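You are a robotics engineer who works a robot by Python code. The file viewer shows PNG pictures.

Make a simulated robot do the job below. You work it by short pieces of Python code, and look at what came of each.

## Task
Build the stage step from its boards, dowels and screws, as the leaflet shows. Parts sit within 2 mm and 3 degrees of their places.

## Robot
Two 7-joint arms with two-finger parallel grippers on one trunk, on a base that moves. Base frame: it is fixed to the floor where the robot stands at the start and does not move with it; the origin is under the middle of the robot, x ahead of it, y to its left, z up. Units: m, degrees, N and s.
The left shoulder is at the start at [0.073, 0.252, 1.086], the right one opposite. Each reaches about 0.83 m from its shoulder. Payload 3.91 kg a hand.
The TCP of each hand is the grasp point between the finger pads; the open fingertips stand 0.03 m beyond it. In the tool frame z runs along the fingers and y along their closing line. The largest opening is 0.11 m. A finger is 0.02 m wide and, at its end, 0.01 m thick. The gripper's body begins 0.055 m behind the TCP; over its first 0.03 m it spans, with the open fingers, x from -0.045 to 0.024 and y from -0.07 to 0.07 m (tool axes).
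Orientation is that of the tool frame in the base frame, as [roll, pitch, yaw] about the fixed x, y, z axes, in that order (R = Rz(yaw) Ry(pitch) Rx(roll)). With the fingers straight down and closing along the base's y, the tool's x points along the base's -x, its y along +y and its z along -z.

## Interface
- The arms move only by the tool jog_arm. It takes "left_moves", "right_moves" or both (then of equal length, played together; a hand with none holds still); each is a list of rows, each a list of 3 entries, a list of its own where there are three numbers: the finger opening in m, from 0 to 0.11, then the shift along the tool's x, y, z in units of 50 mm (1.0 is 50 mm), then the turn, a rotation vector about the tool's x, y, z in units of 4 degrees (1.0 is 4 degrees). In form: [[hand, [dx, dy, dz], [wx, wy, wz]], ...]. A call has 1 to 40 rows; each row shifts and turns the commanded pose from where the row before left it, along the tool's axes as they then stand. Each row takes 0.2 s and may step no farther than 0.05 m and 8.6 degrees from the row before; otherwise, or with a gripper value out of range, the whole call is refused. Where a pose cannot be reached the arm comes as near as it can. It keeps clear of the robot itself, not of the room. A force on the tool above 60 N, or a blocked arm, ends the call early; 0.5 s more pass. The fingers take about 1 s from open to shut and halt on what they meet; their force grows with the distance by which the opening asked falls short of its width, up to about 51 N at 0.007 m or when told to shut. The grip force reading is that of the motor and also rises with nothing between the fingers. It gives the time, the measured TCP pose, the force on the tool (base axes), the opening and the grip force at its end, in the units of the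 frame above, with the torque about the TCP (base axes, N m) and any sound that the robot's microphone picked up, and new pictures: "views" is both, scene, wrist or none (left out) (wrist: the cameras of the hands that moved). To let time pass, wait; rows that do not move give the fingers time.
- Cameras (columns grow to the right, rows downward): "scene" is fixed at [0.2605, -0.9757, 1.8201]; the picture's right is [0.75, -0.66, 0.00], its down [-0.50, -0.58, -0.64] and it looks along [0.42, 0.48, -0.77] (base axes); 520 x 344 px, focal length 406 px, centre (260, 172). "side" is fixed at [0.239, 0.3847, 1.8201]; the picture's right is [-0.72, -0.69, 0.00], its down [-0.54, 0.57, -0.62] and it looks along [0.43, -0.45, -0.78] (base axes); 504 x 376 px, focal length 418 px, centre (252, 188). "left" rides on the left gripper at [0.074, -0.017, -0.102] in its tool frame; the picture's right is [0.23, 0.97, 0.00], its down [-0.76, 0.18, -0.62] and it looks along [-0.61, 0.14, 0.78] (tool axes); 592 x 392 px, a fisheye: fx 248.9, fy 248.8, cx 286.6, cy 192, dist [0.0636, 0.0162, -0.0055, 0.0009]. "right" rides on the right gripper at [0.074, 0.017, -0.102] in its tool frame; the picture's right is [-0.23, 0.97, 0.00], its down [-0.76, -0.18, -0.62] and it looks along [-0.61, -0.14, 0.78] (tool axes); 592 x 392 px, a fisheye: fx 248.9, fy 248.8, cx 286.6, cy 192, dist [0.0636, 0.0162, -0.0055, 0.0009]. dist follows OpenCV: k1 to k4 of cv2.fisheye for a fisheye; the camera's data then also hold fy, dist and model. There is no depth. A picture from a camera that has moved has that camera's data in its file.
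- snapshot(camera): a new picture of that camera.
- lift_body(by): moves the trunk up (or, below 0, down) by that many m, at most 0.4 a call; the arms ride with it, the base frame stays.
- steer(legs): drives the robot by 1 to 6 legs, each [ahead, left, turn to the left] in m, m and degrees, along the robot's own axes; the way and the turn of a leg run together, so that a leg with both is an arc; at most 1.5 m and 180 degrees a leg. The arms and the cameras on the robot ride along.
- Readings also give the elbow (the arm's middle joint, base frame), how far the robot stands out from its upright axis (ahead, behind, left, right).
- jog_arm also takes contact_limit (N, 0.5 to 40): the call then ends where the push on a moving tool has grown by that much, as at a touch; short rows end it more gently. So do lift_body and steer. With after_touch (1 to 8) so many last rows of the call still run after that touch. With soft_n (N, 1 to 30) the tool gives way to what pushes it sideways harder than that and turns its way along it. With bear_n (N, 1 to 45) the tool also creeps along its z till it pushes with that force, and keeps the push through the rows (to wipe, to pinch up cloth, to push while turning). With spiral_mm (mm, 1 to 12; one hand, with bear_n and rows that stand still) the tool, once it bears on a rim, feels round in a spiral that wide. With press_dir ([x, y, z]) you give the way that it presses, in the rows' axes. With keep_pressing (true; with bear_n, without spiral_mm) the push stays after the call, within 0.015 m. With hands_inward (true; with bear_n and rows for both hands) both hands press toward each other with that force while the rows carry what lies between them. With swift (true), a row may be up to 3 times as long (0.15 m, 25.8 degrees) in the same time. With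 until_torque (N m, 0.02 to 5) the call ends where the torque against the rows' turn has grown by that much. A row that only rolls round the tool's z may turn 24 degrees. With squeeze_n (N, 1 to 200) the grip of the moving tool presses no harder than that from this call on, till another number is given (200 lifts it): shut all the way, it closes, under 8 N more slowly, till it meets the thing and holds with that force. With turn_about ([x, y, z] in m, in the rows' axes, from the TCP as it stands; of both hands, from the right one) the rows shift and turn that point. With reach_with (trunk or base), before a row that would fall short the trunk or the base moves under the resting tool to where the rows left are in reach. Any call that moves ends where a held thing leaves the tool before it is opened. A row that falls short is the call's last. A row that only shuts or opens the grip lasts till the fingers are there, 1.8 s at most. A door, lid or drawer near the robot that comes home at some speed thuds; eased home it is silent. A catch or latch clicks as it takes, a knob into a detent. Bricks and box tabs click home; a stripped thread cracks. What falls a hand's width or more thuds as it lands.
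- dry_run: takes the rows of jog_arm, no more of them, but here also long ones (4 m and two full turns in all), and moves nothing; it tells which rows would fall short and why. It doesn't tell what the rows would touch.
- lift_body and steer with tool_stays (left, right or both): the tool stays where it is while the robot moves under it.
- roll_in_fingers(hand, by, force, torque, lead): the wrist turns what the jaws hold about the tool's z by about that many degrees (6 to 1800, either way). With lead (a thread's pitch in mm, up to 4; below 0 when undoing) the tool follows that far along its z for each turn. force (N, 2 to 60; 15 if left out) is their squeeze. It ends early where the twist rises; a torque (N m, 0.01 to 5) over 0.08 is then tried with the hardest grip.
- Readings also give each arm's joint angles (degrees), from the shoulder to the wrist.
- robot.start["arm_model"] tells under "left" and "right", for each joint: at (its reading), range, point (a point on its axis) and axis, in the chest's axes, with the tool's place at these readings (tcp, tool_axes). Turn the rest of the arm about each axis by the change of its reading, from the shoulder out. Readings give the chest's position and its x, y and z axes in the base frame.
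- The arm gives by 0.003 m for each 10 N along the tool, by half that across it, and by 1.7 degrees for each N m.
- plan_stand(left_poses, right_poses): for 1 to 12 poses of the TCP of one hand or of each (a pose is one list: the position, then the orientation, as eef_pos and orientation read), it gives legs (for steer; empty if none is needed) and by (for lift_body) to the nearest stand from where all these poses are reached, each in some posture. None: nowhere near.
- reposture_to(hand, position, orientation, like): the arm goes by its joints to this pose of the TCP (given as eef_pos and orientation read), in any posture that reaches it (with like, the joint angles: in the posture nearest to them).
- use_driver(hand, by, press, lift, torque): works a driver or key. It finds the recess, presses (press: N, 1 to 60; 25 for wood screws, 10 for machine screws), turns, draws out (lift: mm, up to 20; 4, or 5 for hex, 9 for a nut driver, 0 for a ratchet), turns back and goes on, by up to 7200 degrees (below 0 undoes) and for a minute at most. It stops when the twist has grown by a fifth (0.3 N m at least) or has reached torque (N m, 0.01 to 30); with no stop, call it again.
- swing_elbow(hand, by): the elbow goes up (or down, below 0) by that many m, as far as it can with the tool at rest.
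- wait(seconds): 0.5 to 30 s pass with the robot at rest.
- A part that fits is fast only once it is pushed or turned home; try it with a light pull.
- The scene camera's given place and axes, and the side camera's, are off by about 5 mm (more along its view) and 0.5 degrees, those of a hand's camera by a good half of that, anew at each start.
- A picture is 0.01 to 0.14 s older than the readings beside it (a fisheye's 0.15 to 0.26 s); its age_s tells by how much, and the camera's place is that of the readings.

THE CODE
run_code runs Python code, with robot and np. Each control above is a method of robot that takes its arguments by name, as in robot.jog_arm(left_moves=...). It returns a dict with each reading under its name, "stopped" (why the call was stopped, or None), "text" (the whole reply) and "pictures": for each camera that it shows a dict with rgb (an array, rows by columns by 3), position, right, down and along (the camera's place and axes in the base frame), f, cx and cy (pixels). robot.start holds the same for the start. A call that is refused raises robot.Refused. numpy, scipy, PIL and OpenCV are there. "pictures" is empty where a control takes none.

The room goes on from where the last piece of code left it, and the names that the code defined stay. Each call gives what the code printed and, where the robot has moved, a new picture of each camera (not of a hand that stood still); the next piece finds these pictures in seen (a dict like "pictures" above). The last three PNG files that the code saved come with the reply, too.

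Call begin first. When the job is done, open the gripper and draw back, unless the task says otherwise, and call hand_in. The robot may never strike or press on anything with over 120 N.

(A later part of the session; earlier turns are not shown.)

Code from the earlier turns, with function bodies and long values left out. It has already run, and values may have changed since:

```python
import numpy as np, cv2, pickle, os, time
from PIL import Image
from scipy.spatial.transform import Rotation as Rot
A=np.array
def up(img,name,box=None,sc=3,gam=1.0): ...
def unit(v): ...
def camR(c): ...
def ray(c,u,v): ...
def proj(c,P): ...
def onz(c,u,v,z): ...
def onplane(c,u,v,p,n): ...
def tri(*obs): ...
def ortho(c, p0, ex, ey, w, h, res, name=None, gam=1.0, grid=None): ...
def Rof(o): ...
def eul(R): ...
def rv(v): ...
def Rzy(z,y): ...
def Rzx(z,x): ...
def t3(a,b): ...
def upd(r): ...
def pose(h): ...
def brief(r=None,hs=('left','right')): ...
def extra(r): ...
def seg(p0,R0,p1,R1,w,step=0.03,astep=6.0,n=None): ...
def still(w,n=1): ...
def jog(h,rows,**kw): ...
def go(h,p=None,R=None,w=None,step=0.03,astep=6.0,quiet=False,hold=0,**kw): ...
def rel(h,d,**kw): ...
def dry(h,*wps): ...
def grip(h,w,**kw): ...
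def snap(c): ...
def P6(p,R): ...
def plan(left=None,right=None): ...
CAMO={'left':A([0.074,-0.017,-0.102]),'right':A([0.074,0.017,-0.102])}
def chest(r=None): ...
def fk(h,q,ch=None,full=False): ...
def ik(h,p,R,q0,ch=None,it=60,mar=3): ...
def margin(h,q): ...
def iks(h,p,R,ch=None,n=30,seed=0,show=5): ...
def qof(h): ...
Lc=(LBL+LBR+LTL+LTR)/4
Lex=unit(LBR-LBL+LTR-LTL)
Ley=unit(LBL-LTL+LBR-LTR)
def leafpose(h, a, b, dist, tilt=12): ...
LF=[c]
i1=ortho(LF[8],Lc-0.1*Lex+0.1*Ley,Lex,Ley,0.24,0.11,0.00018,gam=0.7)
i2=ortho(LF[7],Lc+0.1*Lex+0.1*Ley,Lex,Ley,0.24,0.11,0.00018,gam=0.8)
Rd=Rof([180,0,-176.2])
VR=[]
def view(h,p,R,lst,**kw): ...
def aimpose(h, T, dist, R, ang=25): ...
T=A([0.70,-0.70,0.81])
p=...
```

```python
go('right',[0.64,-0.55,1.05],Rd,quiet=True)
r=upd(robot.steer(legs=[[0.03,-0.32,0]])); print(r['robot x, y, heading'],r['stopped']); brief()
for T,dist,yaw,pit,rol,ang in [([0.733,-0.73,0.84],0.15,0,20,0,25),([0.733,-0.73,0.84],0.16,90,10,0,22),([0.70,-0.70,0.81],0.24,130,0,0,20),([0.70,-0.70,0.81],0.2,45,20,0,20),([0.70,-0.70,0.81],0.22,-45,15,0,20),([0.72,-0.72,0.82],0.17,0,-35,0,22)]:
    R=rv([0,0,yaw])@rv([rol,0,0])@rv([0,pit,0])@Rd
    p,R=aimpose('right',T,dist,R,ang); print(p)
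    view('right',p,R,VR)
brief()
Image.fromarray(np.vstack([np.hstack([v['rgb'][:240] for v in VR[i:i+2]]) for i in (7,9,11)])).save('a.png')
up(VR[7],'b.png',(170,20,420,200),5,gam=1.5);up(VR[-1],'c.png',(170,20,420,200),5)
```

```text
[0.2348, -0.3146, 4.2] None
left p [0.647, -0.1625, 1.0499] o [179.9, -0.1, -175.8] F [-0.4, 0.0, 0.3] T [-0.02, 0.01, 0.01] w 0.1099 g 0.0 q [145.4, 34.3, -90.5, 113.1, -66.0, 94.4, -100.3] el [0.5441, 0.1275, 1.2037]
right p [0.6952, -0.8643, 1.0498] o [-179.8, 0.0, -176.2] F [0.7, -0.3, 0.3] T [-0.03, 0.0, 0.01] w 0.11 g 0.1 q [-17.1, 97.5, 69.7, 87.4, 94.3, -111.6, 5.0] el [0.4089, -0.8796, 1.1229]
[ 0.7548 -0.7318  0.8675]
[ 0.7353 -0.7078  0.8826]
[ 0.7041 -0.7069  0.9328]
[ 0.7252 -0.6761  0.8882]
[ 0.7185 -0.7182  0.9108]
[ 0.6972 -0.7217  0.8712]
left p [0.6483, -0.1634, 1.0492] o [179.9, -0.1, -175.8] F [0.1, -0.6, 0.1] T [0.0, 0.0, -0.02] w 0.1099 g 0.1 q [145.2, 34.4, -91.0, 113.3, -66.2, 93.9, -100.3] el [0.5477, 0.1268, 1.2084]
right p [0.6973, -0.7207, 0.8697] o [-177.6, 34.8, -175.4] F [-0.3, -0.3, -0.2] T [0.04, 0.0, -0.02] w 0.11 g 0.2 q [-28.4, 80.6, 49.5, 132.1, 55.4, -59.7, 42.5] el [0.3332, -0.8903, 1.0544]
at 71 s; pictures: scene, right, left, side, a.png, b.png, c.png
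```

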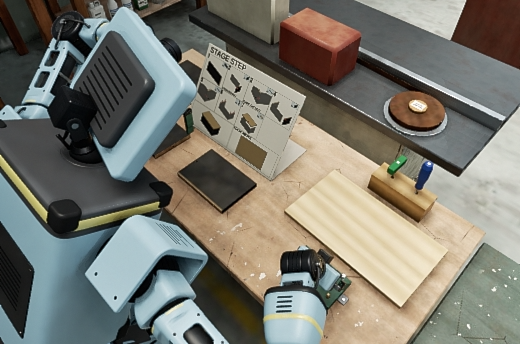

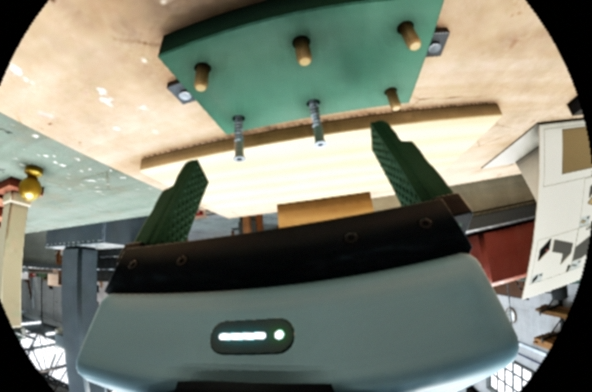

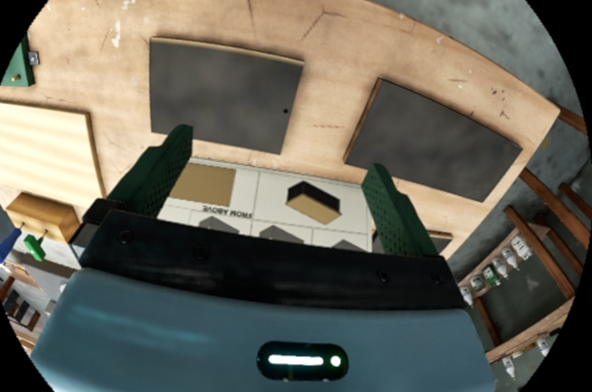

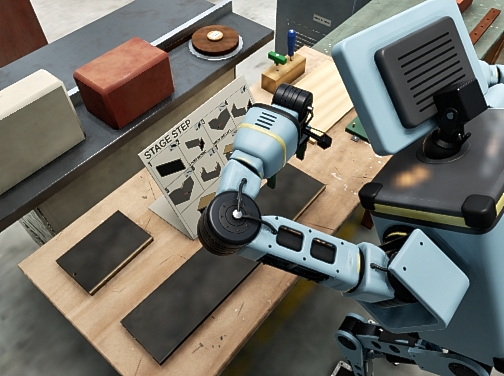

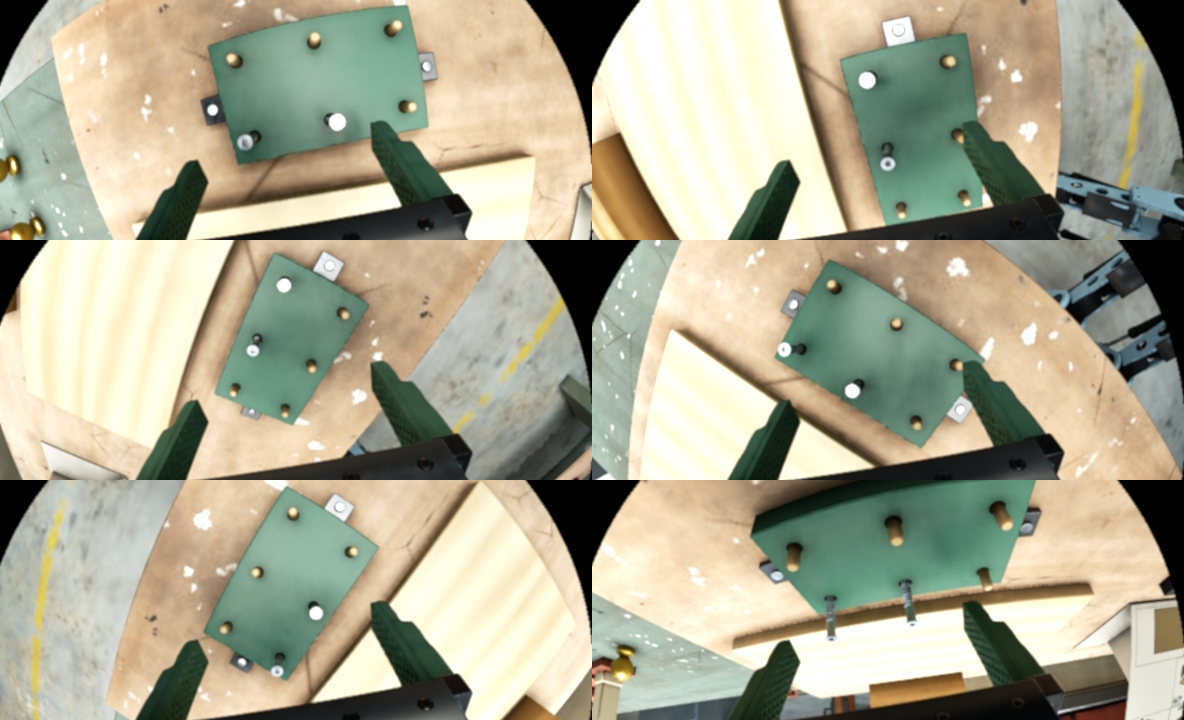

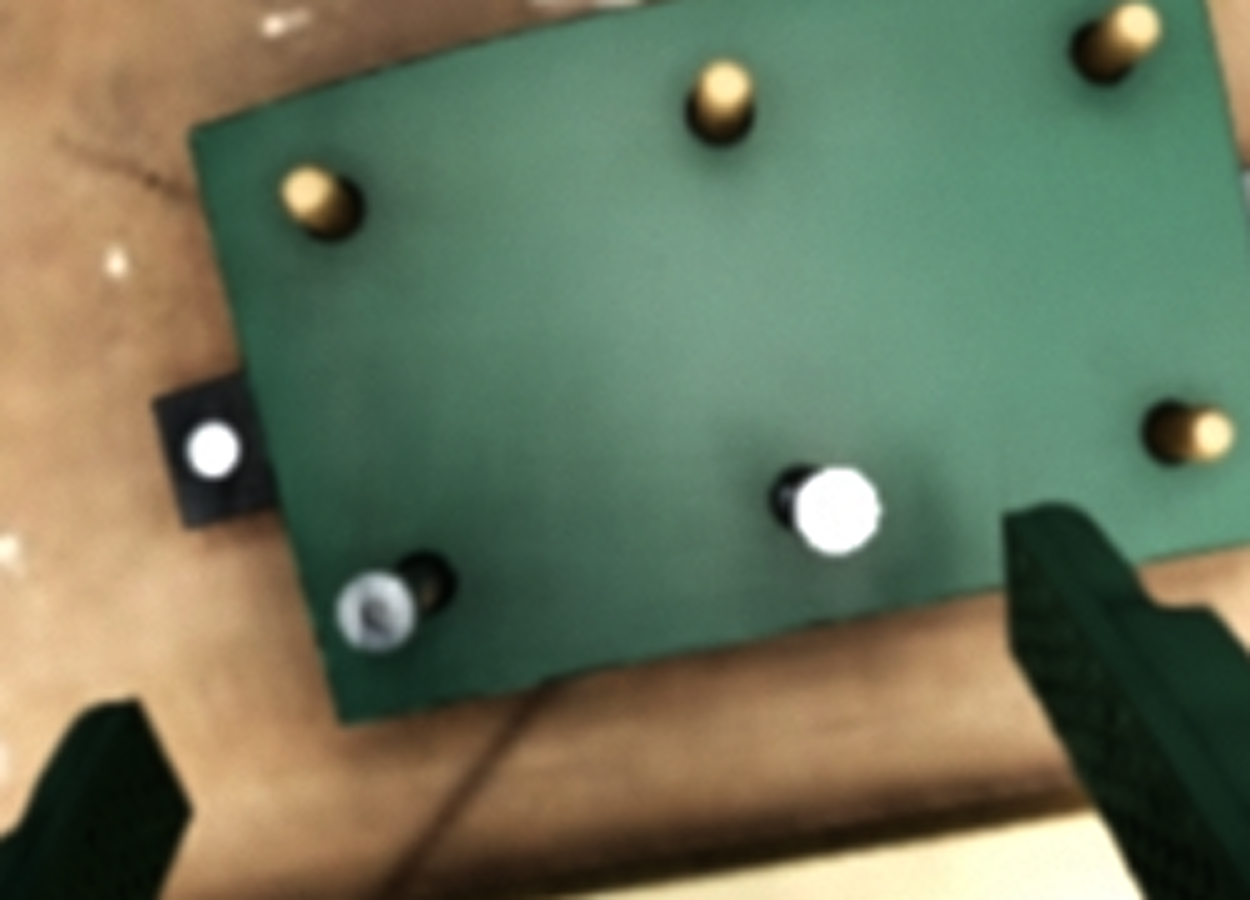

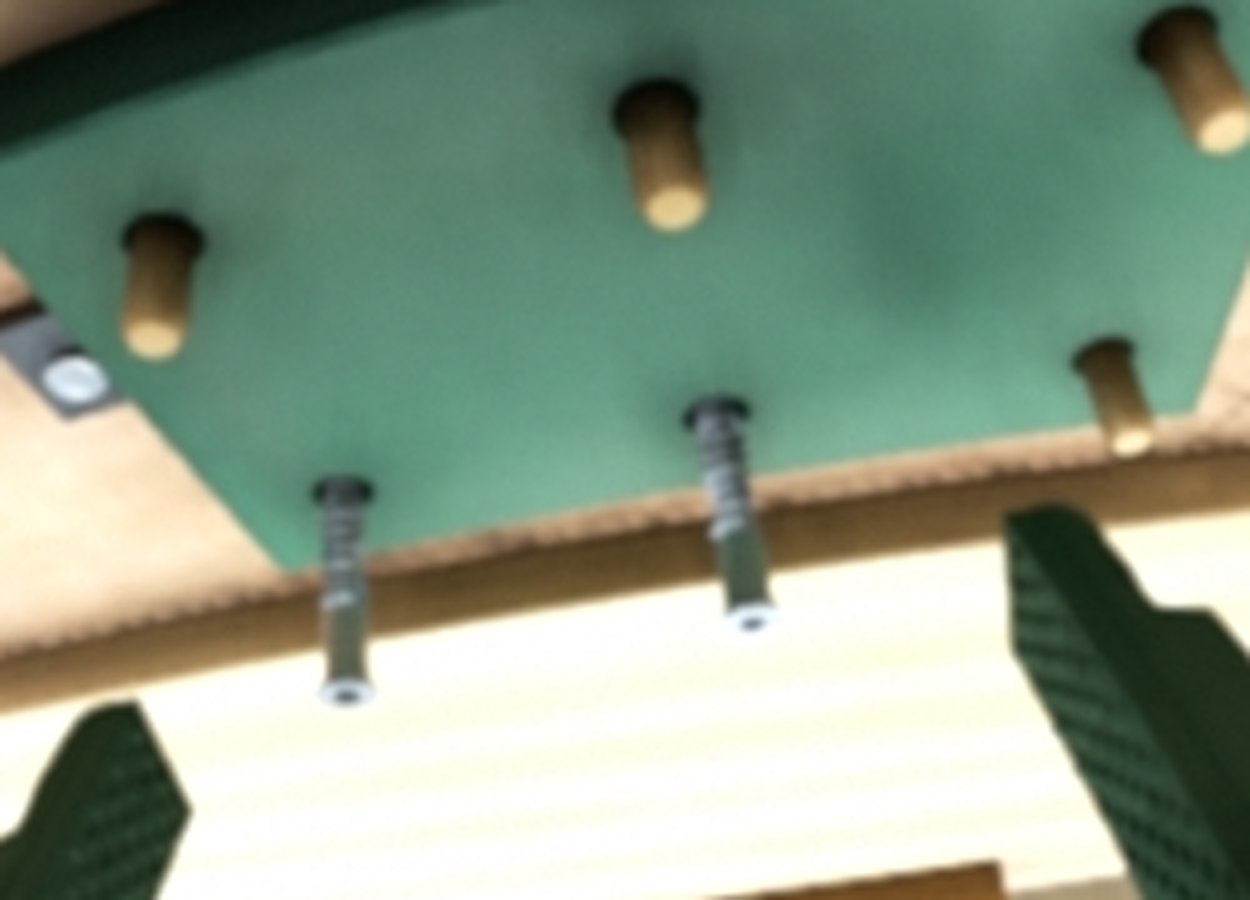

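```python
go('right',[0.68,-0.72,1.02],Rd,quiet=True)
lib4 = r'''
from scipy.optimize import least_squares
import scipy.sparse as sps
CAL={'left':np.zeros(6),'right':np.zeros(6),'scene':np.zeros(6),'side':np.zeros(6)}
def fix(c,x=None,h=None):
    h=h or c.get('h'); x=CAL[h] if x is None else x
    R=camR(c.get('raw',c)); U,_,Vt=np.linalg.svd(R); R=U@Vt
    p=A(c.get('raw',c)['position'])+R@x[:3]; R2=R@Rot.from_rotvec(x[3:]).as_matrix()
    d=dict(c); d['raw']=c.get('raw',c); d['h']=h; d['position']=p; d['right'],d['down'],d['along']=R2[:,0],R2[:,1],R2[:,2]; return d
def handmask(h):
    m=np.ones((392,592),np.uint8)
    Y,X=np.mgrid[:392,:592]; m[np.hypot(X-286.6,Y-192)>292]=0
    if h=='right': poly=[(0,392),(60,300),(120,238),(165,175),(192,152),(215,172),(205,225),(385,195),(365,145),(368,113),(395,118),(425,145),(455,186),(480,200),(540,330),(592,392)]
    else: poly=[(0,392),(55,245),(90,195),(140,145),(178,117),(200,120),(198,160),(175,212),(365,238),(356,185),(372,155),(395,165),(420,205),(452,255),(520,392)]
    cv2.fillPoly(m,[A(poly,np.int32)],0); m[:3]=0
    return m
def orth2(c,p0,w,h,res):
    nx,ny=int(w/res),int(h/res); X,Y=np.meshgrid((np.arange(nx)-nx/2)*res,(np.arange(ny)-ny/2)*res)
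    P=A(p0)+X[...,None]*A([0,-1,0])+Y[...,None]*A([-1,0,0]); uv=proj(c,P).astype(np.float32)
    g=cv2.remap(c['rgb'],uv[...,0],uv[...,1],cv2.INTER_CUBIC)
    m=cv2.remap(handmask(c['h']) if c['h'] in('left','right') else np.ones(c['rgb'].shape[:2],np.uint8),uv[...,0],uv[...,1],cv2.INTER_NEAREST)
    sc=np.minimum(np.linalg.norm(np.gradient(uv,axis=0),axis=-1),np.linalg.norm(np.gradient(uv,axis=1),axis=-1))
    return g,m,sc
def planetracks(views,p0,w,h,regions,res=0.0005,win=22,srch=20,minsc=0.2,nf=150,thr=0.8):
    # regions(P)->bool mask of where features may lie
    O=[orth2(fix(c),p0,w,h,res) for c in views]; nx,ny=int(w/res),int(h/res)
    toP=lambda u,v:A(p0)+(u-nx/2)*res*A([0,-1,0])+(v-ny/2)*res*A([-1,0,0])
    X,Y=np.meshgrid(np.arange(nx),np.arange(ny)); RM=regions(toP(X[...,None],Y[...,None]))
    G=[];M=[]
    for g,m,sc in O:
        f=g[...,2].astype(np.float32); G.append(cv2.GaussianBlur(f,(0,0),1.5)-cv2.GaussianBlur(f,(0,0),10))
        M.append(cv2.erode(((m>0)&(sc>minsc)&RM).astype(np.uint8),np.ones((2*win+1,2*win+1),np.uint8),borderValue=0))
    tracks=[]; used=np.zeros((ny,nx),np.uint8)
    for i in range(len(views)):
        f=cv2.goodFeaturesToTrack(G[i],nf,0.02,win,mask=M[i]*(used==0).astype(np.uint8),blockSize=15)
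        if f is None: continue
        for u,v in f[:,0].astype(int):
            j=int(np.argmax([O[k][2][v,u]*M[k][v,u] for k in range(len(views))]))
            T=G[j][v-win:v+win+1,u-win:u+win+1]; obs=[]
            if min(u,v)<win+srch or u>=nx-win-srch or v>=ny-win-srch or T.std()<1.2: continue
            for k in range(len(views)):
                if not M[k][v,u]: continue
                S=cv2.matchTemplate(G[k][v-win-srch:v+win+srch+1,u-win-srch:u+win+srch+1],T,cv2.TM_CCOEFF_NORMED)
                b,a=np.unravel_index(S.argmax(),S.shape)
                if S[b,a]<thr or a in(0,2*srch) or b in(0,2*srch): continue
                da=0.5*(S[b,a-1]-S[b,a+1])/(S[b,a-1]-2*S[b,a]+S[b,a+1]); db=0.5*(S[b-1,a]-S[b+1,a])/(S[b-1,a]-2*S[b,a]+S[b+1,a])
                obs.append((k,proj(fix(views[k]),toP(u+a+da-srch,v+b+db-srch))))
            if len(obs)>=3: tracks.append((toP(u,v),obs)); cv2.circle(used,(int(u),int(v)),win,1,-1)
    return tracks,O
def ba(views,tracks,z0,sp=0.0004,sa=0.0015,verbose=True):
    hs=sorted(set(c['h'] for c in views)); nv=len(views); nt=len(tracks)
    ob=[(k,i,uv) for i,(P,o) in enumerate(tracks) for k,uv in o]; K=A([o[0] for o in ob]); I=A([o[1] for o in ob]); UV=A([o[2] for o in ob])
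    n0=6*len(hs)+1
    x0=np.r_[np.concatenate([CAL[h] for h in hs]),z0,np.zeros(6*nv),A([t[0][:2] for t in tracks]).ravel()]
    def f(x):
        Pp=np.c_[x[n0+6*nv:].reshape(-1,2),np.full(nt,x[n0-1])]; r=np.zeros((len(ob),2)); dv=x[n0:n0+6*nv].reshape(-1,6)
        for k,c in enumerate(views):
            j=hs.index(c['h']); m=K==k
            if m.any(): r[m]=proj(fix(c,x[6*j:6*j+6]+dv[k]),Pp[I[m]])-UV[m]
        r=r/0.3; n=np.linalg.norm(r,axis=1,keepdims=True); r=r/np.sqrt(np.sqrt(1+n*n/2))
        return np.r_[r.ravel(),(dv/A([sp]*3+[sa]*3)).ravel(),(x[:n0-1].reshape(-1,6)/A([.004]*3+[.008]*3)).ravel()]
    Sp=sps.lil_matrix((2*len(ob)+6*nv+n0-1,len(x0)),dtype=int)
    for n,(k,i,_) in enumerate(ob):
        j=hs.index(views[k]['h'])
        for cols in (slice(6*j,6*j+6),slice(n0-1,n0),slice(n0+6*k,n0+6*k+6),slice(n0+6*nv+2*i,n0+6*nv+2*i+2)): Sp[2*n:2*n+2,cols]=1
    for a in range(6*nv): Sp[2*len(ob)+a,n0+a]=1
    for a in range(n0-1): Sp[2*len(ob)+6*nv+a,a]=1
    from scipy.optimize._numdiff import approx_derivative,group_columns
    Sp=Sp.tocsr(); gr=group_columns(Sp); x=x0
    for it in range(12):
        J=approx_derivative(f,x,method='2-point',abs_step=1e-7,sparsity=(Sp,gr)); H=(J.T@J).toarray(); dx=-np.linalg.solve(H,J.T@f(x)); x=x+dx
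        if np.abs(dx).max()<1e-6: break
    sd=np.sqrt(np.diag(np.linalg.inv(H))[:n0]); r=f(x)[:2*len(ob)].reshape(-1,2)*0.3; dv=x[n0:n0+6*nv].reshape(-1,6)
    if verbose:
        print('tracks',nt,'obs',len(ob),'median px',np.median(np.linalg.norm(r,axis=1)),'z %.4f +- %.4f'%(x[n0-1],sd[-1]))
        for j,h in enumerate(hs): print(h,x[6*j:6*j+3]*1000,np.degrees(x[6*j+3:6*j+6]),'sd',sd[6*j:6*j+3]*1000,np.degrees(sd[6*j+3:6*j+6]))
        print('view rms',np.sqrt((dv[:,:3]**2).mean(0))*1000,np.degrees(np.sqrt((dv[:,3:]**2).mean(0))),'n',np.bincount(K,minlength=nv))
    return {h:x[6*j:6*j+6] for j,h in enumerate(hs)},x[n0-1],dv,x[n0+6*nv:].reshape(-1,2)
'''
open('lib4.py','w').write(lib4); exec(lib4)
def reg1(P):
    x,y=P[...,0],P[...,1]
    return (x>0.515-0.068*y)&(x<0.775)&(y>-0.94)&(y<-0.39)&~((x>0.64)&(y<-0.585)&(y>-0.825))
t0=time.time()
tr,O=planetracks(VR,[0.66,-0.67,0.786],0.62,0.3,reg1)
cal,zt,dv,_=ba(VR,tr,0.786); print(time.time()-t0); print(np.c_[dv[:,:3]*1000,np.degrees(dv[:,3:])])
im=O[0][0].copy()
for P,o in tr: cv2.circle(im,(int(620+(-0.67-P[1])/0.0005),int(300+(0.66-P[0])/0.0005)),len(o),(255,0,0),1)
Image.fromarray(im).save('a.png')
```

```text
tracks 297 obs 1563 median px 0.08765131738027447 z 0.7814 +- 0.0005
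right [ 2.3873  1.2027 -4.4112] [-0.0609 -0.1061  0.0588] sd [0.2848 0.3775 0.7086] [0.0419 0.0667 0.0748]
view rms [0.317  0.2932 0.479 ] [0.0296 0.0489 0.0585] n [221 152  51 160 131 166 186 138  31  58 116  56  97]
10.594035148620605
[[-0.1115 -0.3682  1.0463 -0.0097  0.0841 -0.0604]
 [ 0.2461  0.2695 -0.1595 -0.0381  0.0685  0.0269]
 [-0.1334  0.0724 -0.8919  0.0235 -0.0147 -0.0908]
 [-0.1817  0.1047 -0.6681  0.0179 -0.0439  0.038 ]
 [-0.1629 -0.0392 -0.3448 -0.0332 -0.0392  0.0728]
 [-0.8318  0.3685 -0.0482 -0.0328 -0.0229 -0.0135]
 [ 0.3226  0.1795 -0.2825  0.0018 -0.0352  0.0197]
 [-0.0862  0.4229  0.0406  0.0072 -0.0458 -0.0186]
 [ 0.3931 -0.1283  0.1259  0.0451  0.0272  0.0524]
 [ 0.1721  0.0049  0.4178 -0.0467  0.0458 -0.0694]
 [-0.0425 -0.0474  0.3935 -0.0061 -0.0779  0.1029]
 [ 0.0334 -0.1108  0.0635  0.0259 -0.0035  0.0173]
 [ 0.4066 -0.7166  0.2633  0.0429  0.0539 -0.0753]]
at 72 s; pictures: scene, right, side, a.png
```

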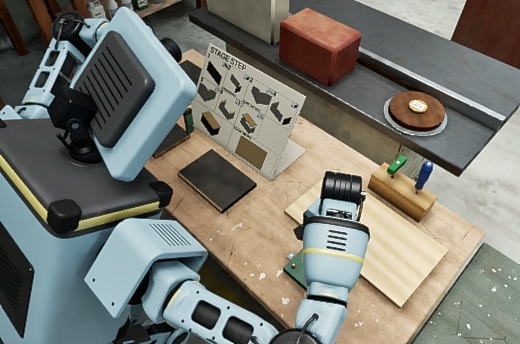

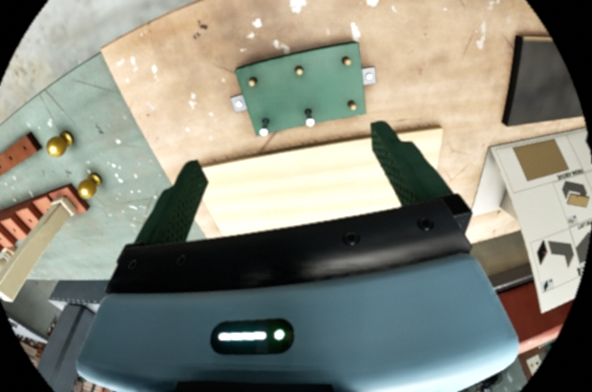

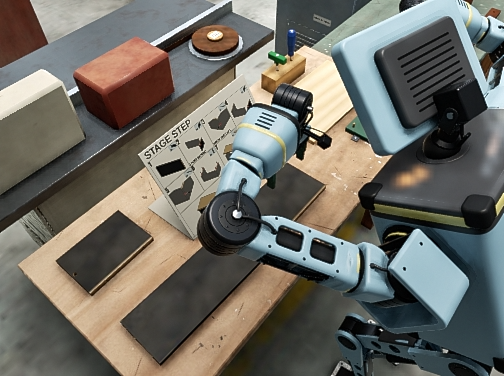

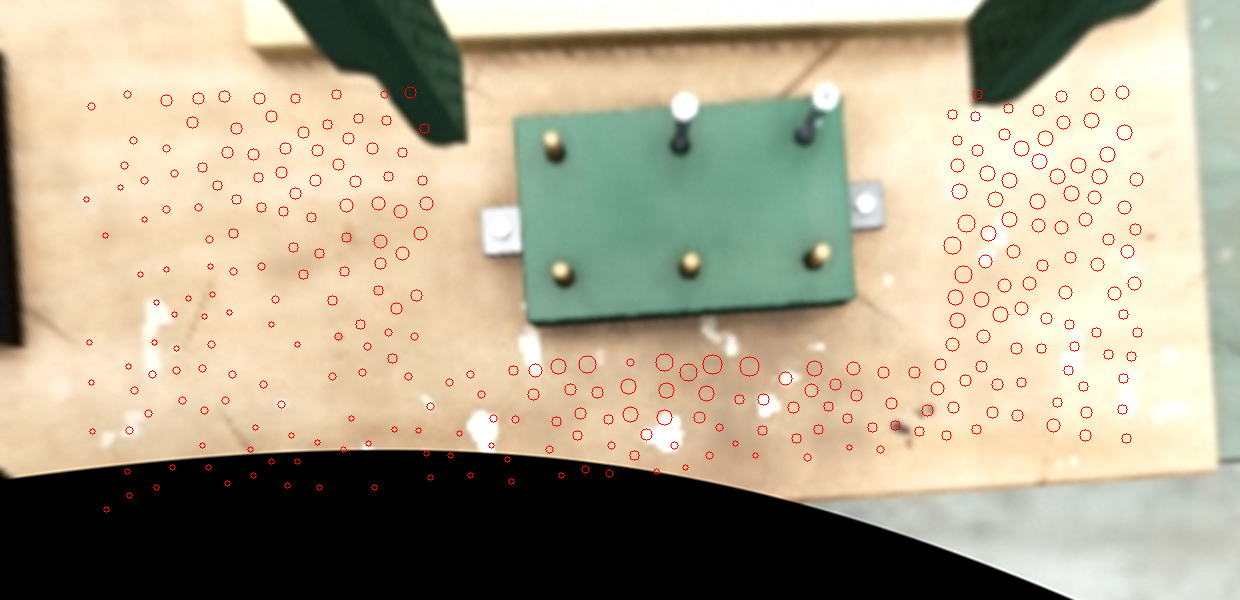

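```python
CAL.update(cal); VD=[]
for T,dist,yaw,pit in [([1.09,-0.66,0.90],0.24,0,-45),([1.09,-0.66,0.89],0.20,-30,-50),([1.09,-0.66,0.89],0.20,30,-50)]:
    R=rv([0,0,yaw])@rv([0,pit,0])@Rd
    p,R=aimpose('right',T,dist,R,15); print(p,R[:,2]); 
    dry('right',(p,R))
```

```text
[ 1.0071 -0.662   1.0001] [ 0.7071  0.     -0.7071]
every row is in reach
[ 1.0405 -0.6356  0.9657] [ 0.6634 -0.383  -0.6428]
right hand would fall short: row 5 (row 5: joint 2 at its end (1 is at the shoulder); short by 0.005 m and 1.0 degrees; another posture of the arm reaches the last pose; with reach_with the robot looks for a place from which the rows are in reach)
[ 1.0441 -0.6907  0.9657] [ 0.6634  0.383  -0.6428]
every row is in reach
at 72 s; pictures: scene, side
```

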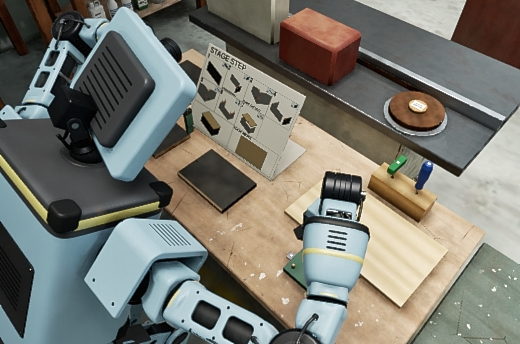

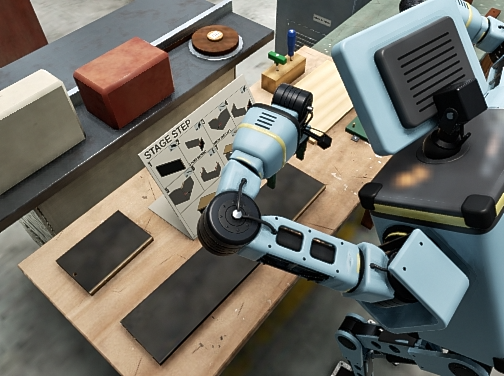

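```python
for T,dist,yaw,pit in [([1.09,-0.66,0.90],0.24,0,-45),([1.09,-0.66,0.89],0.245,-22,-52),([1.09,-0.66,0.89],0.27,30,-50)]:
    R=rv([0,0,yaw])@rv([0,pit,0])@Rd
    p,R=aimpose('right',T,dist,R,15); print(p,R[:,2]); 
    view('right',p,R,VD)
Image.fromarray(np.vstack([cv2.resize(v['rgb'][:190,170:420][::-1,::-1],None,fx=3,fy=3,interpolation=cv2.INTER_CUBIC) for v in VD])).save('a.png')
go('right',[0.70,-0.66,1.05],Rd)
```

```text
[ 1.0071 -0.662   1.0001] [ 0.7071  0.     -0.7071]
[ 0.9975 -0.6245  0.9812] [ 0.7306 -0.2952 -0.6157]
[ 0.9877 -0.7199  0.9951] [ 0.6634  0.383  -0.6428]
go right err 3.1mm 0.4deg
right p [0.6995, -0.663, 1.0496] o [-180.0, 0.4, -176.2] F [-0.5, -1.2, 0.2] T [-0.02, -0.02, 0.01] w 0.11 g 0.1 q [-13.0, 111.5, 63.1, 110.0, 110.1, -99.7, 39.6] el [0.4598, -0.8493, 1.1764]
  > right joints allow a turn about the tool's z of: [130.0, -210.0]
at 83 s; pictures: scene, right, side, a.png
```

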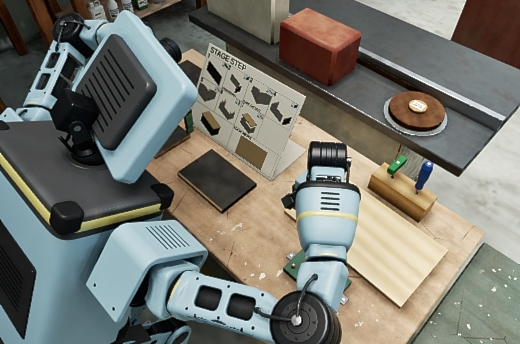

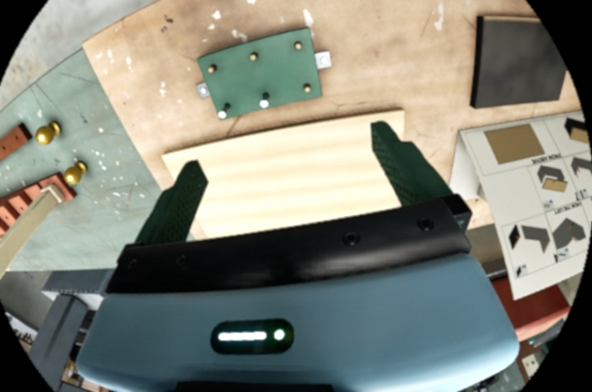

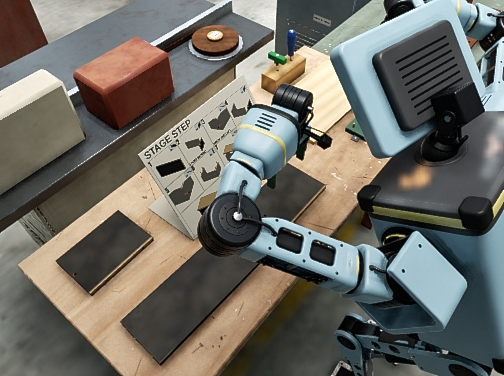

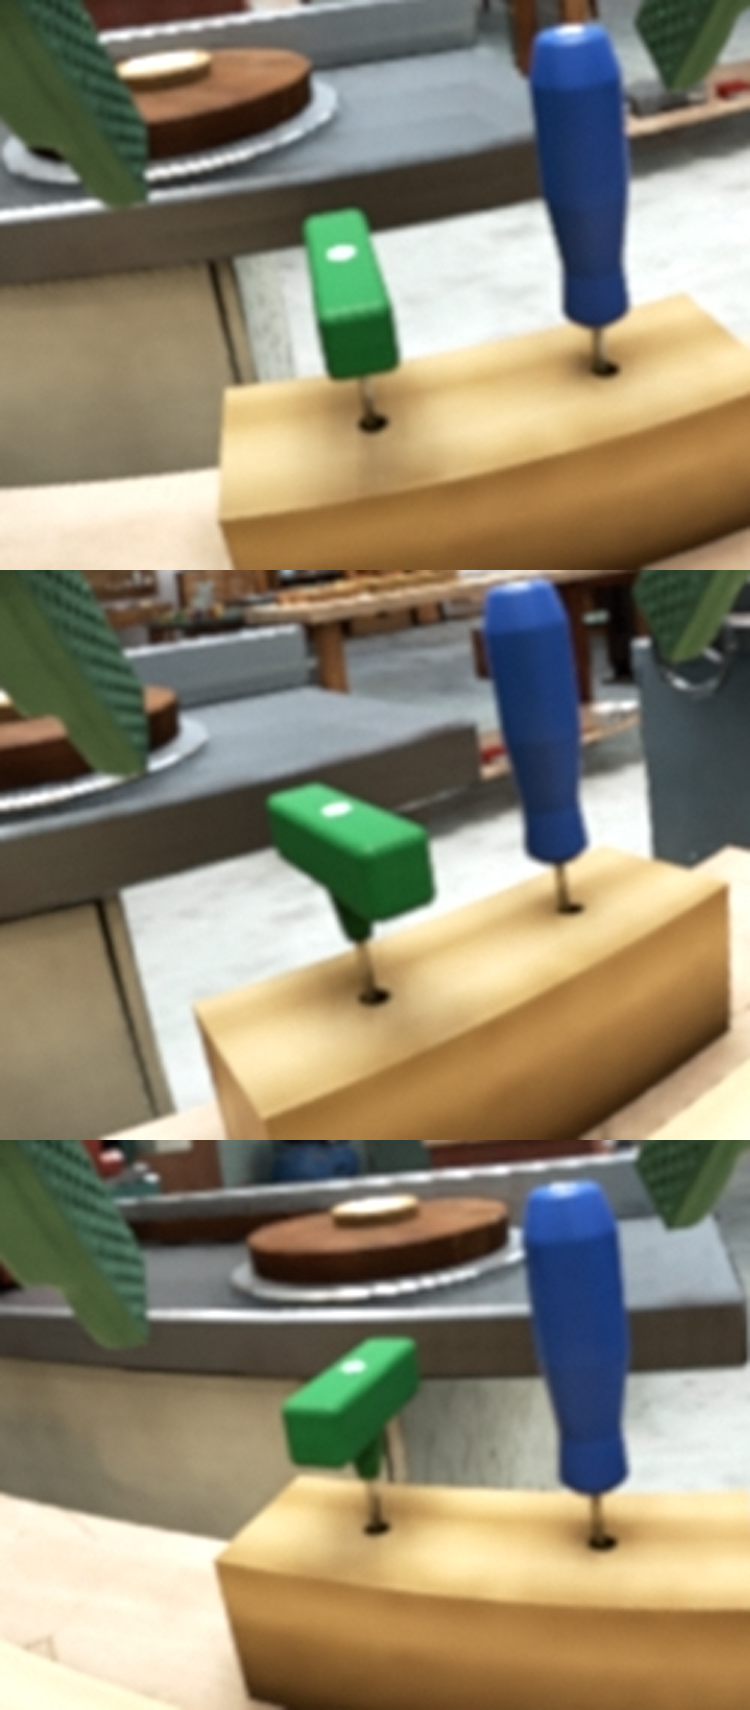

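```python
go('right',[0.64,-0.66,1.08],Rd,quiet=True)
VL=[]
for T,dist,yaw,pit,rol in [([0.66,-0.25,0.79],0.30,0,0,0),([0.64,-0.15,0.79],0.24,-40,-10,0),([0.62,-0.1,0.79],0.24,-85,0,0),([0.62,-0.1,0.79],0.24,45,0,0),([0.64,-0.2,0.79],0.22,0,-35,0)]:
    R=rv([0,0,yaw])@rv([rol,0,0])@rv([0,pit,0])@Rd
    p,R=aimpose('left',T,dist,R,18); print(p)
    view('left',p,R,VL)
go('left',[0.62,-0.15,1.05],Rd,quiet=True)
r=upd(robot.steer(legs=[[0.0,0.33,0]])); print(r['robot x, y, heading'],r['stopped']); brief()
Image.fromarray(np.vstack([np.hstack([v['rgb'][:240] for v in (VL+VL)[i:i+2]]) for i in (0,2,4)])).save('a.png')
```

```text
[ 0.6418 -0.2555  0.9726]
[ 0.6233 -0.136   0.9138]
[ 0.62   -0.1     0.9157]
go left err 6.5mm 12.2deg
left p [0.6193, -0.1064, 0.9146] o [179.9, 2.1, 110.8] F [1.0, 0.4, 0.6] T [0.0, 0.0, 0.01] w 0.1099 g 0.0 q [110.0, 47.3, -72.7, 129.2, -90.7, 99.7, -172.4] el [0.518, 0.1866, 1.0421]
  > left hand out of reach, approached as far as the arm can: row 7 (row 7: joint 7 at its end (1 is at the shoulder); short by 0.003 m and 7.0 degrees)
  > left joints allow a turn about the tool's z of: [0.0, -340.0]
[ 0.62   -0.1     0.9157]
[ 0.5838 -0.1982  0.8809]
go left err 31.0mm 16.2deg
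left p [0.5948, -0.1709, 0.8907] o [-175.3, 24.8, -161.8] F [0.3, -0.2, 0.3] T [-0.04, -0.01, -0.02] w 0.1099 g 0.1 q [116.9, 33.3, -90.8, 143.9, -118.1, 100.7, -58.7] el [0.5716, 0.1214, 1.0596]
  > left hand out of reach, approached as far as the arm can: row 8 (row 8: joint 4 at its end (1 is at the shoulder); short by 0.009 m and 5.0 degrees)
  > left joints allow a turn about the tool's z of: [130.0, -240.0]
[0.2146, 0.02, 4.0] None
left p [0.5978, 0.1828, 1.0489] o [-179.7, -0.3, -176.2] F [0.2, -0.1, -0.7] T [-0.01, -0.01, -0.03] w 0.1099 g 0.0 q [136.7, 37.2, -78.0, 118.8, -68.1, 102.1, -95.0] el [0.5247, 0.4741, 1.1643]
right p [0.6154, -0.3252, 1.0811] o [179.9, -0.2, -176.1] F [-0.6, 0.4, -0.4] T [0.01, -0.04, 0.0] w 0.11 g 0.0 q [-7.9, 106.3, 68.0, 118.4, 115.5, -107.4, 46.0] el [0.4106, -0.534, 1.167]
at 104 s; pictures: scene, right, left, side, a.png
```

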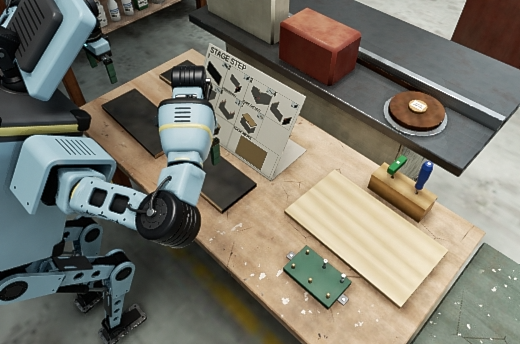

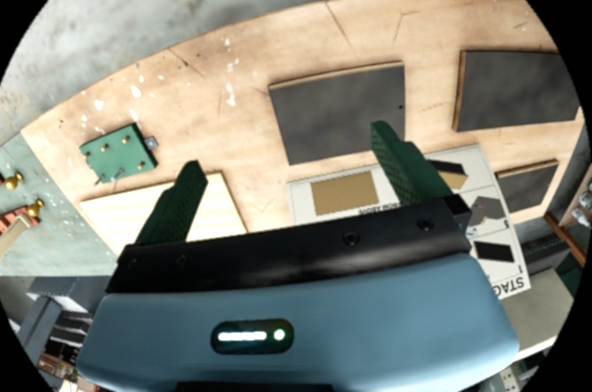

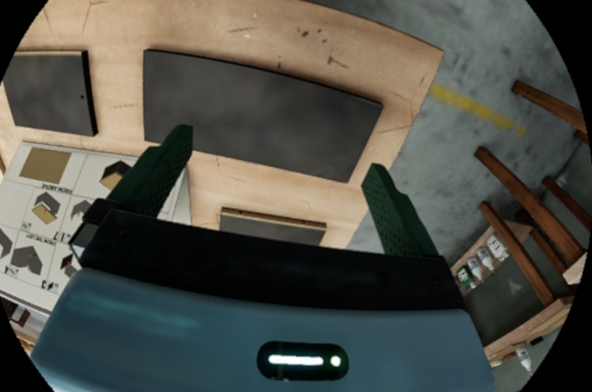

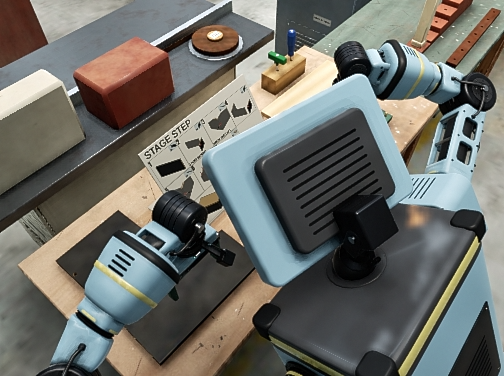

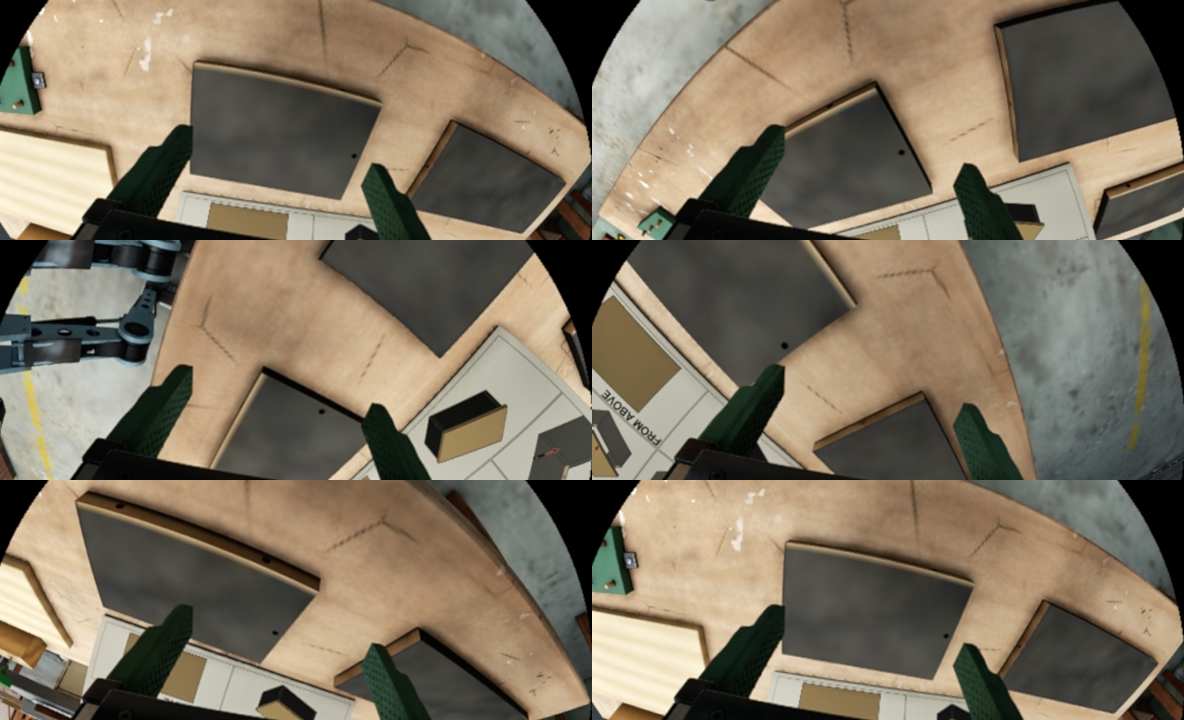

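```python
for T,dist,yaw,pit,rol in [([0.66,0.15,0.79],0.34,0,0,0),([0.64,0.28,0.79],0.24,-30,-20,0),([0.70,0.32,0.79],0.22,-70,0,-30),([0.64,0.25,0.79],0.24,70,0,0),([0.62,0.2,0.79],0.24,130,0,0),([0.80,0.25,0.79],0.24,0,10,0),([0.90,0.24,0.79],0.26,0,-10,0),([0.87,0.24,0.79],0.21,0,-40,0),([0.93,0.33,0.797],0.19,-20,-15,0)]:
    R=rv([rol,0,0])@rv([0,0,yaw])@rv([0,pit,0])@Rd
    p,R=aimpose('left',T,dist,R,18); print(p)
    assert min((p+0.03*R[:,2]+s_*0.065*R[:,1])[2] for s_ in(-1,1))>0.812
    view('left',p,R,VL)
go('left',[0.66,0.25,1.02],Rd,quiet=True)
Image.fromarray(np.vstack([np.hstack([v['rgb'][:240] for v in (VL+VL)[i:i+2]]) for i in (5,7,9,11,13)])).save('a.png')
```

```text
[0.6297 0.1409 1.0105]
[0.6028 0.3015 0.9081]
go left err 4.1mm 0.4deg
left p [0.6053, 0.3019, 0.9049] o [-178.6, 20.2, 153.8] F [-0.5, -0.2, -0.3] T [-0.02, 0.01, -0.02] w 0.1099 g 0.1 q [118.6, 72.2, -85.3, 138.3, -99.9, 74.8, -143.2] el [0.3748, 0.5898, 1.0743]
  > left joints allow a turn about the tool's z of: [30.0, -310.0]
[0.7038 0.3689 0.885 ]
go left err 77.1mm 28.2deg
left p [0.642, 0.3251, 0.8994] o [-173.7, 21.7, 141.1] F [-0.2, -0.1, 0.3] T [-0.04, -0.02, 0.03] w 0.1099 g 0.0 q [105.5, 72.2, -71.3, 125.2, -89.1, 73.1, -172.4] el [0.3716, 0.595, 1.0475]
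  > left hand out of reach, approached as far as the arm can: row 4 (row 4: joint 7 at its end (1 is at the shoulder); short by 0.015 m and 5.0 degrees)
  > left joints allow a turn about the tool's z of: [0.0, -340.0]
[0.64   0.25   0.9157]
[0.62   0.2    0.9157]
[0.8218 0.25   0.9138]
[0.8689 0.2382 0.9314]
[0.8145 0.2427 0.8703]
[0.9263 0.3362 0.8765]
go left err 14.6mm 3.3deg
left p [0.9158, 0.3261, 0.8761] o [-179.2, 17.8, 165.6] F [-1.2, -0.1, -0.5] T [0.0, 0.0, 0.01] w 0.1099 g 0.0 q [118.8, 28.2, -91.5, 53.9, -91.4, 69.3, -172.6] el [0.5631, 0.4269, 1.0766]
  > left hand out of reach, approached as far as the arm can: row 6 (row 6: joint 7 at its end (1 is at the shoulder); short by 0.013 m and 3.0 degrees)
  > left joints allow a turn about the tool's z of: [0.0, -340.0]
at 132 s; pictures: scene, left, side, a.png
```

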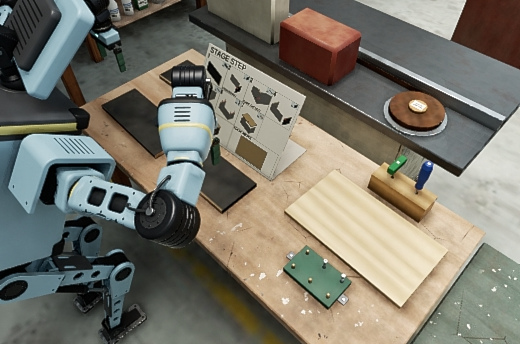

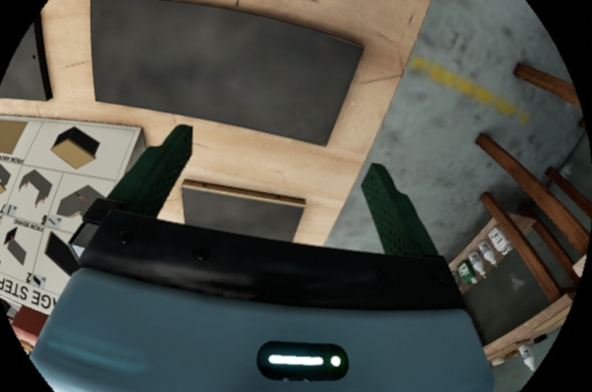

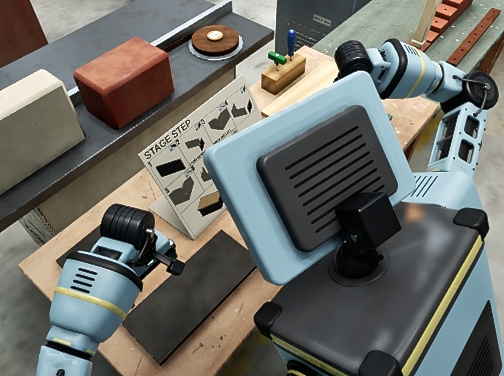

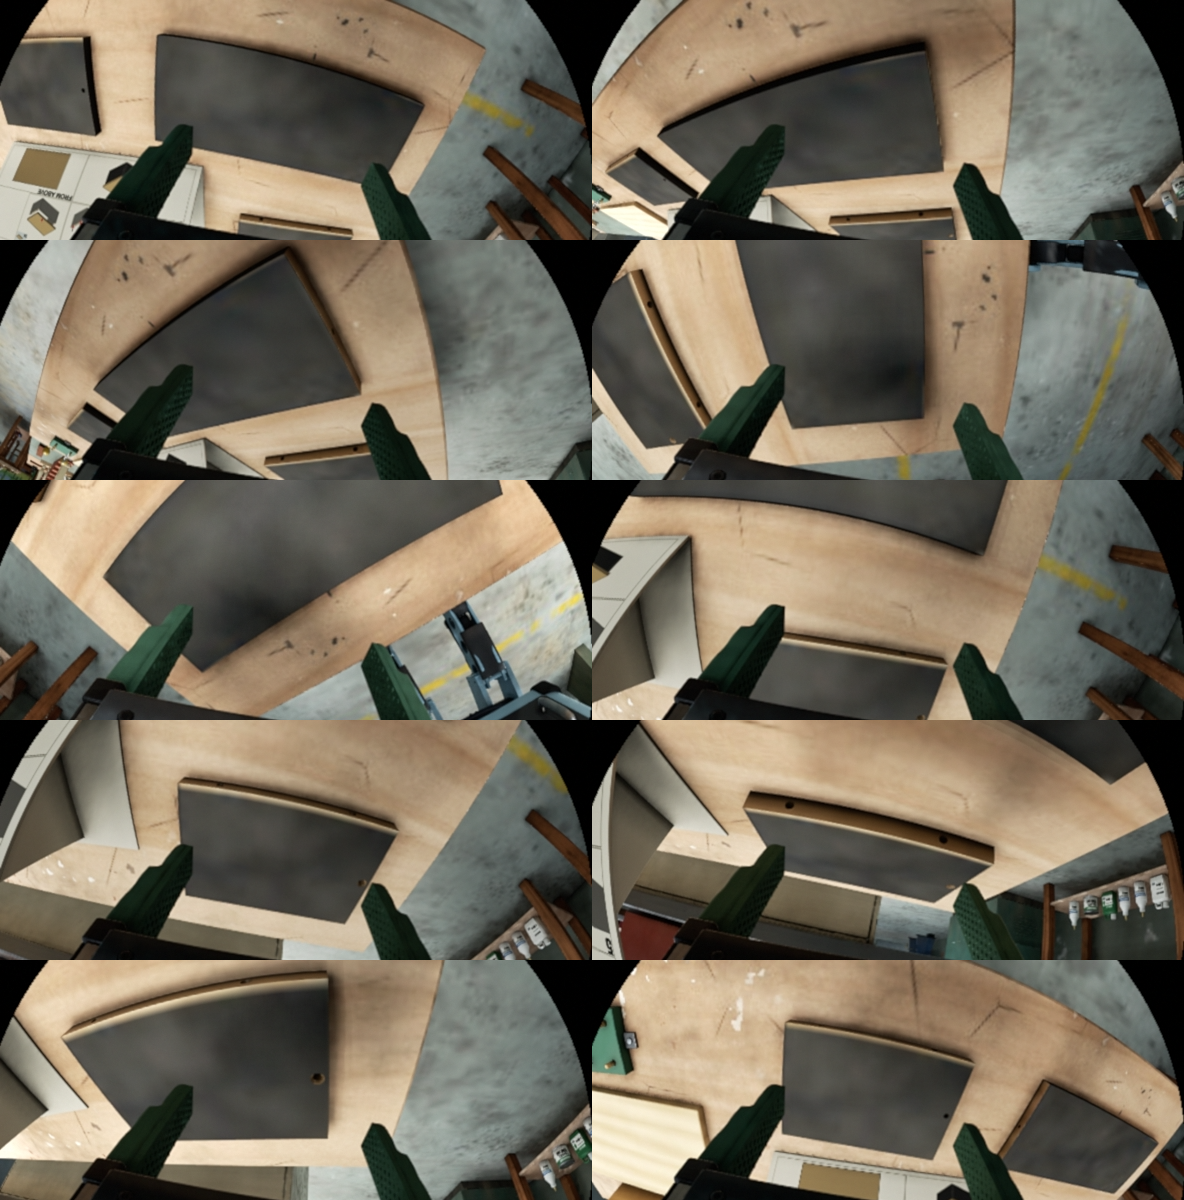

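```python
def inpoly(P,poly,m=0.0):
    # convex polygon, grown by m
    poly=A(poly,float); c=poly.mean(0); ok=np.ones(P.shape[:-1],bool)
    for i in range(len(poly)):
        a,b=poly[i],poly[(i+1)%len(poly)]; n=unit([b[1]-a[1],a[0]-b[0]]); n=n*np.sign(n@(a-c)); ok&=((P[...,:2]-a)@n<m)
    return ok
pL=[(0.7397,0.3323),(0.5921,0.3242),(0.606,-0.038),(0.7534,-0.0306)]
pA=[(1.0058,0.3521),(0.8596,0.3389),(0.879,0.119),(1.025,0.132)]
pB=[(0.7702,-0.1386),(0.7861,-0.3587),(0.638,-0.369),(0.622,-0.149)]
def reg2(P):
    x,y=P[...,0],P[...,1]
    return (x>0.515-0.068*y)&(x<1.0)&(y<0.38)&(y>-0.58)&~((x>0.77)&(y<0.09))&~inpoly(P,pL,0.014)&~inpoly(P,pA,0.014)&~inpoly(P,pB,0.014)
tr2,O=planetracks(VL,[0.72,-0.09,0.7814],1.04,0.54,reg2,win=18,srch=16)
cal,zt2,dvL,_=ba(VL,tr2,0.7814); print(np.c_[dvL[:,:3]*1000,np.degrees(dvL[:,3:])])
CAL.update(cal)
tr2,O=planetracks(VL,[0.72,-0.09,0.7814],1.04,0.54,reg2,win=18,srch=16)
cal,zt2,dvL,_=ba(VL,tr2,0.7814); CAL.update(cal)
def reg3(P): return reg1(P)|reg2(P)
VA=VL+VR
tr3,O=planetracks(VA,[0.72,-0.28,0.7814],1.42,0.54,reg3,win=18,srch=16,nf=100)
cal,zt3,dvA,_=ba(VA,tr3,0.7814)
```

```text
tracks 356 obs 1576 median px 0.14865105796013925 z 0.7804 +- 0.0006
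left [ 2.9397 -1.2337 -0.8969] [-0.022   0.0531  0.1669] sd [0.1931 0.4515 0.4367] [0.0346 0.0376 0.0347]
view rms [0.3499 0.3892 0.5563] [0.0567 0.063  0.0559] n [112 142 132 129 144 233  51 113 112 117 119  68  94  10]
[[ 0.5309  0.1814  0.4252 -0.0483  0.0087  0.0493]
 [-0.1146 -0.2258  0.0003  0.0481 -0.0623  0.0157]
 [-0.1803 -0.0809  0.0417  0.017   0.0713  0.049 ]
 [-0.4719  0.573   0.0348 -0.1027 -0.0052 -0.0818]
 [ 0.078  -0.4913  0.0933  0.0266  0.0771 -0.0756]
 [ 0.0478  0.3678 -0.3171  0.0915 -0.0266  0.001 ]
 [ 0.605   0.3114 -1.5283  0.036   0.0508  0.0781]
 [-0.2512  0.152  -0.162   0.0407  0.0827  0.0146]
 [ 0.5033 -0.9904  0.8889  0.0823  0.0706  0.035 ]
 [ 0.3683 -0.2673 -0.0322 -0.0591 -0.124   0.0157]
 [-0.2882  0.2558 -0.4243 -0.026   0.0138  0.0532]
 [-0.1042 -0.0144  0.5506 -0.0701 -0.0845 -0.0509]
 [-0.3079 -0.0712  0.6071 -0.041  -0.0448  0.0155]
 [-0.3856  0.2875 -0.1869  0.0041 -0.0256 -0.1129]]
tracks 393 obs 1747 median px 0.1323551473221755 z 0.7804 +- 0.0006
left [ 2.8234 -1.3406 -1.0414] [-0.0319  0.0725  0.166 ] sd [0.1854 0.4469 0.4308] [0.034  0.037  0.0329]
view rms [0.4001 0.3402 0.5674] [0.0632 0.0574 0.0517] n [146 141 135 120 168 243  88 124 106 156 130  79 105   6]
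tracks 732 obs 3817 median px 0.11255785680859702 z 0.7809 +- 0.0004
left [ 2.799  -0.8013 -1.3539] [-0.0097  0.0941  0.1389] sd [0.18   0.3122 0.3061] [0.0326 0.0318 0.0281]
right [ 2.5263  1.3237 -5.1835] [-0.0519 -0.0915 -0.0114] sd [0.2401 0.2912 0.3739] [0.0384 0.0436 0.0361]
view rms [0.367  0.3558 0.5469] [0.0461 0.0511 0.0518] n [282 147 129 123 208 251 104 139 125 183 126  77 105  10 271 191  42 165 119 219 240 192  16  62 101  47 143]
at 132 s; pictures: none, as the robot has not moved
```

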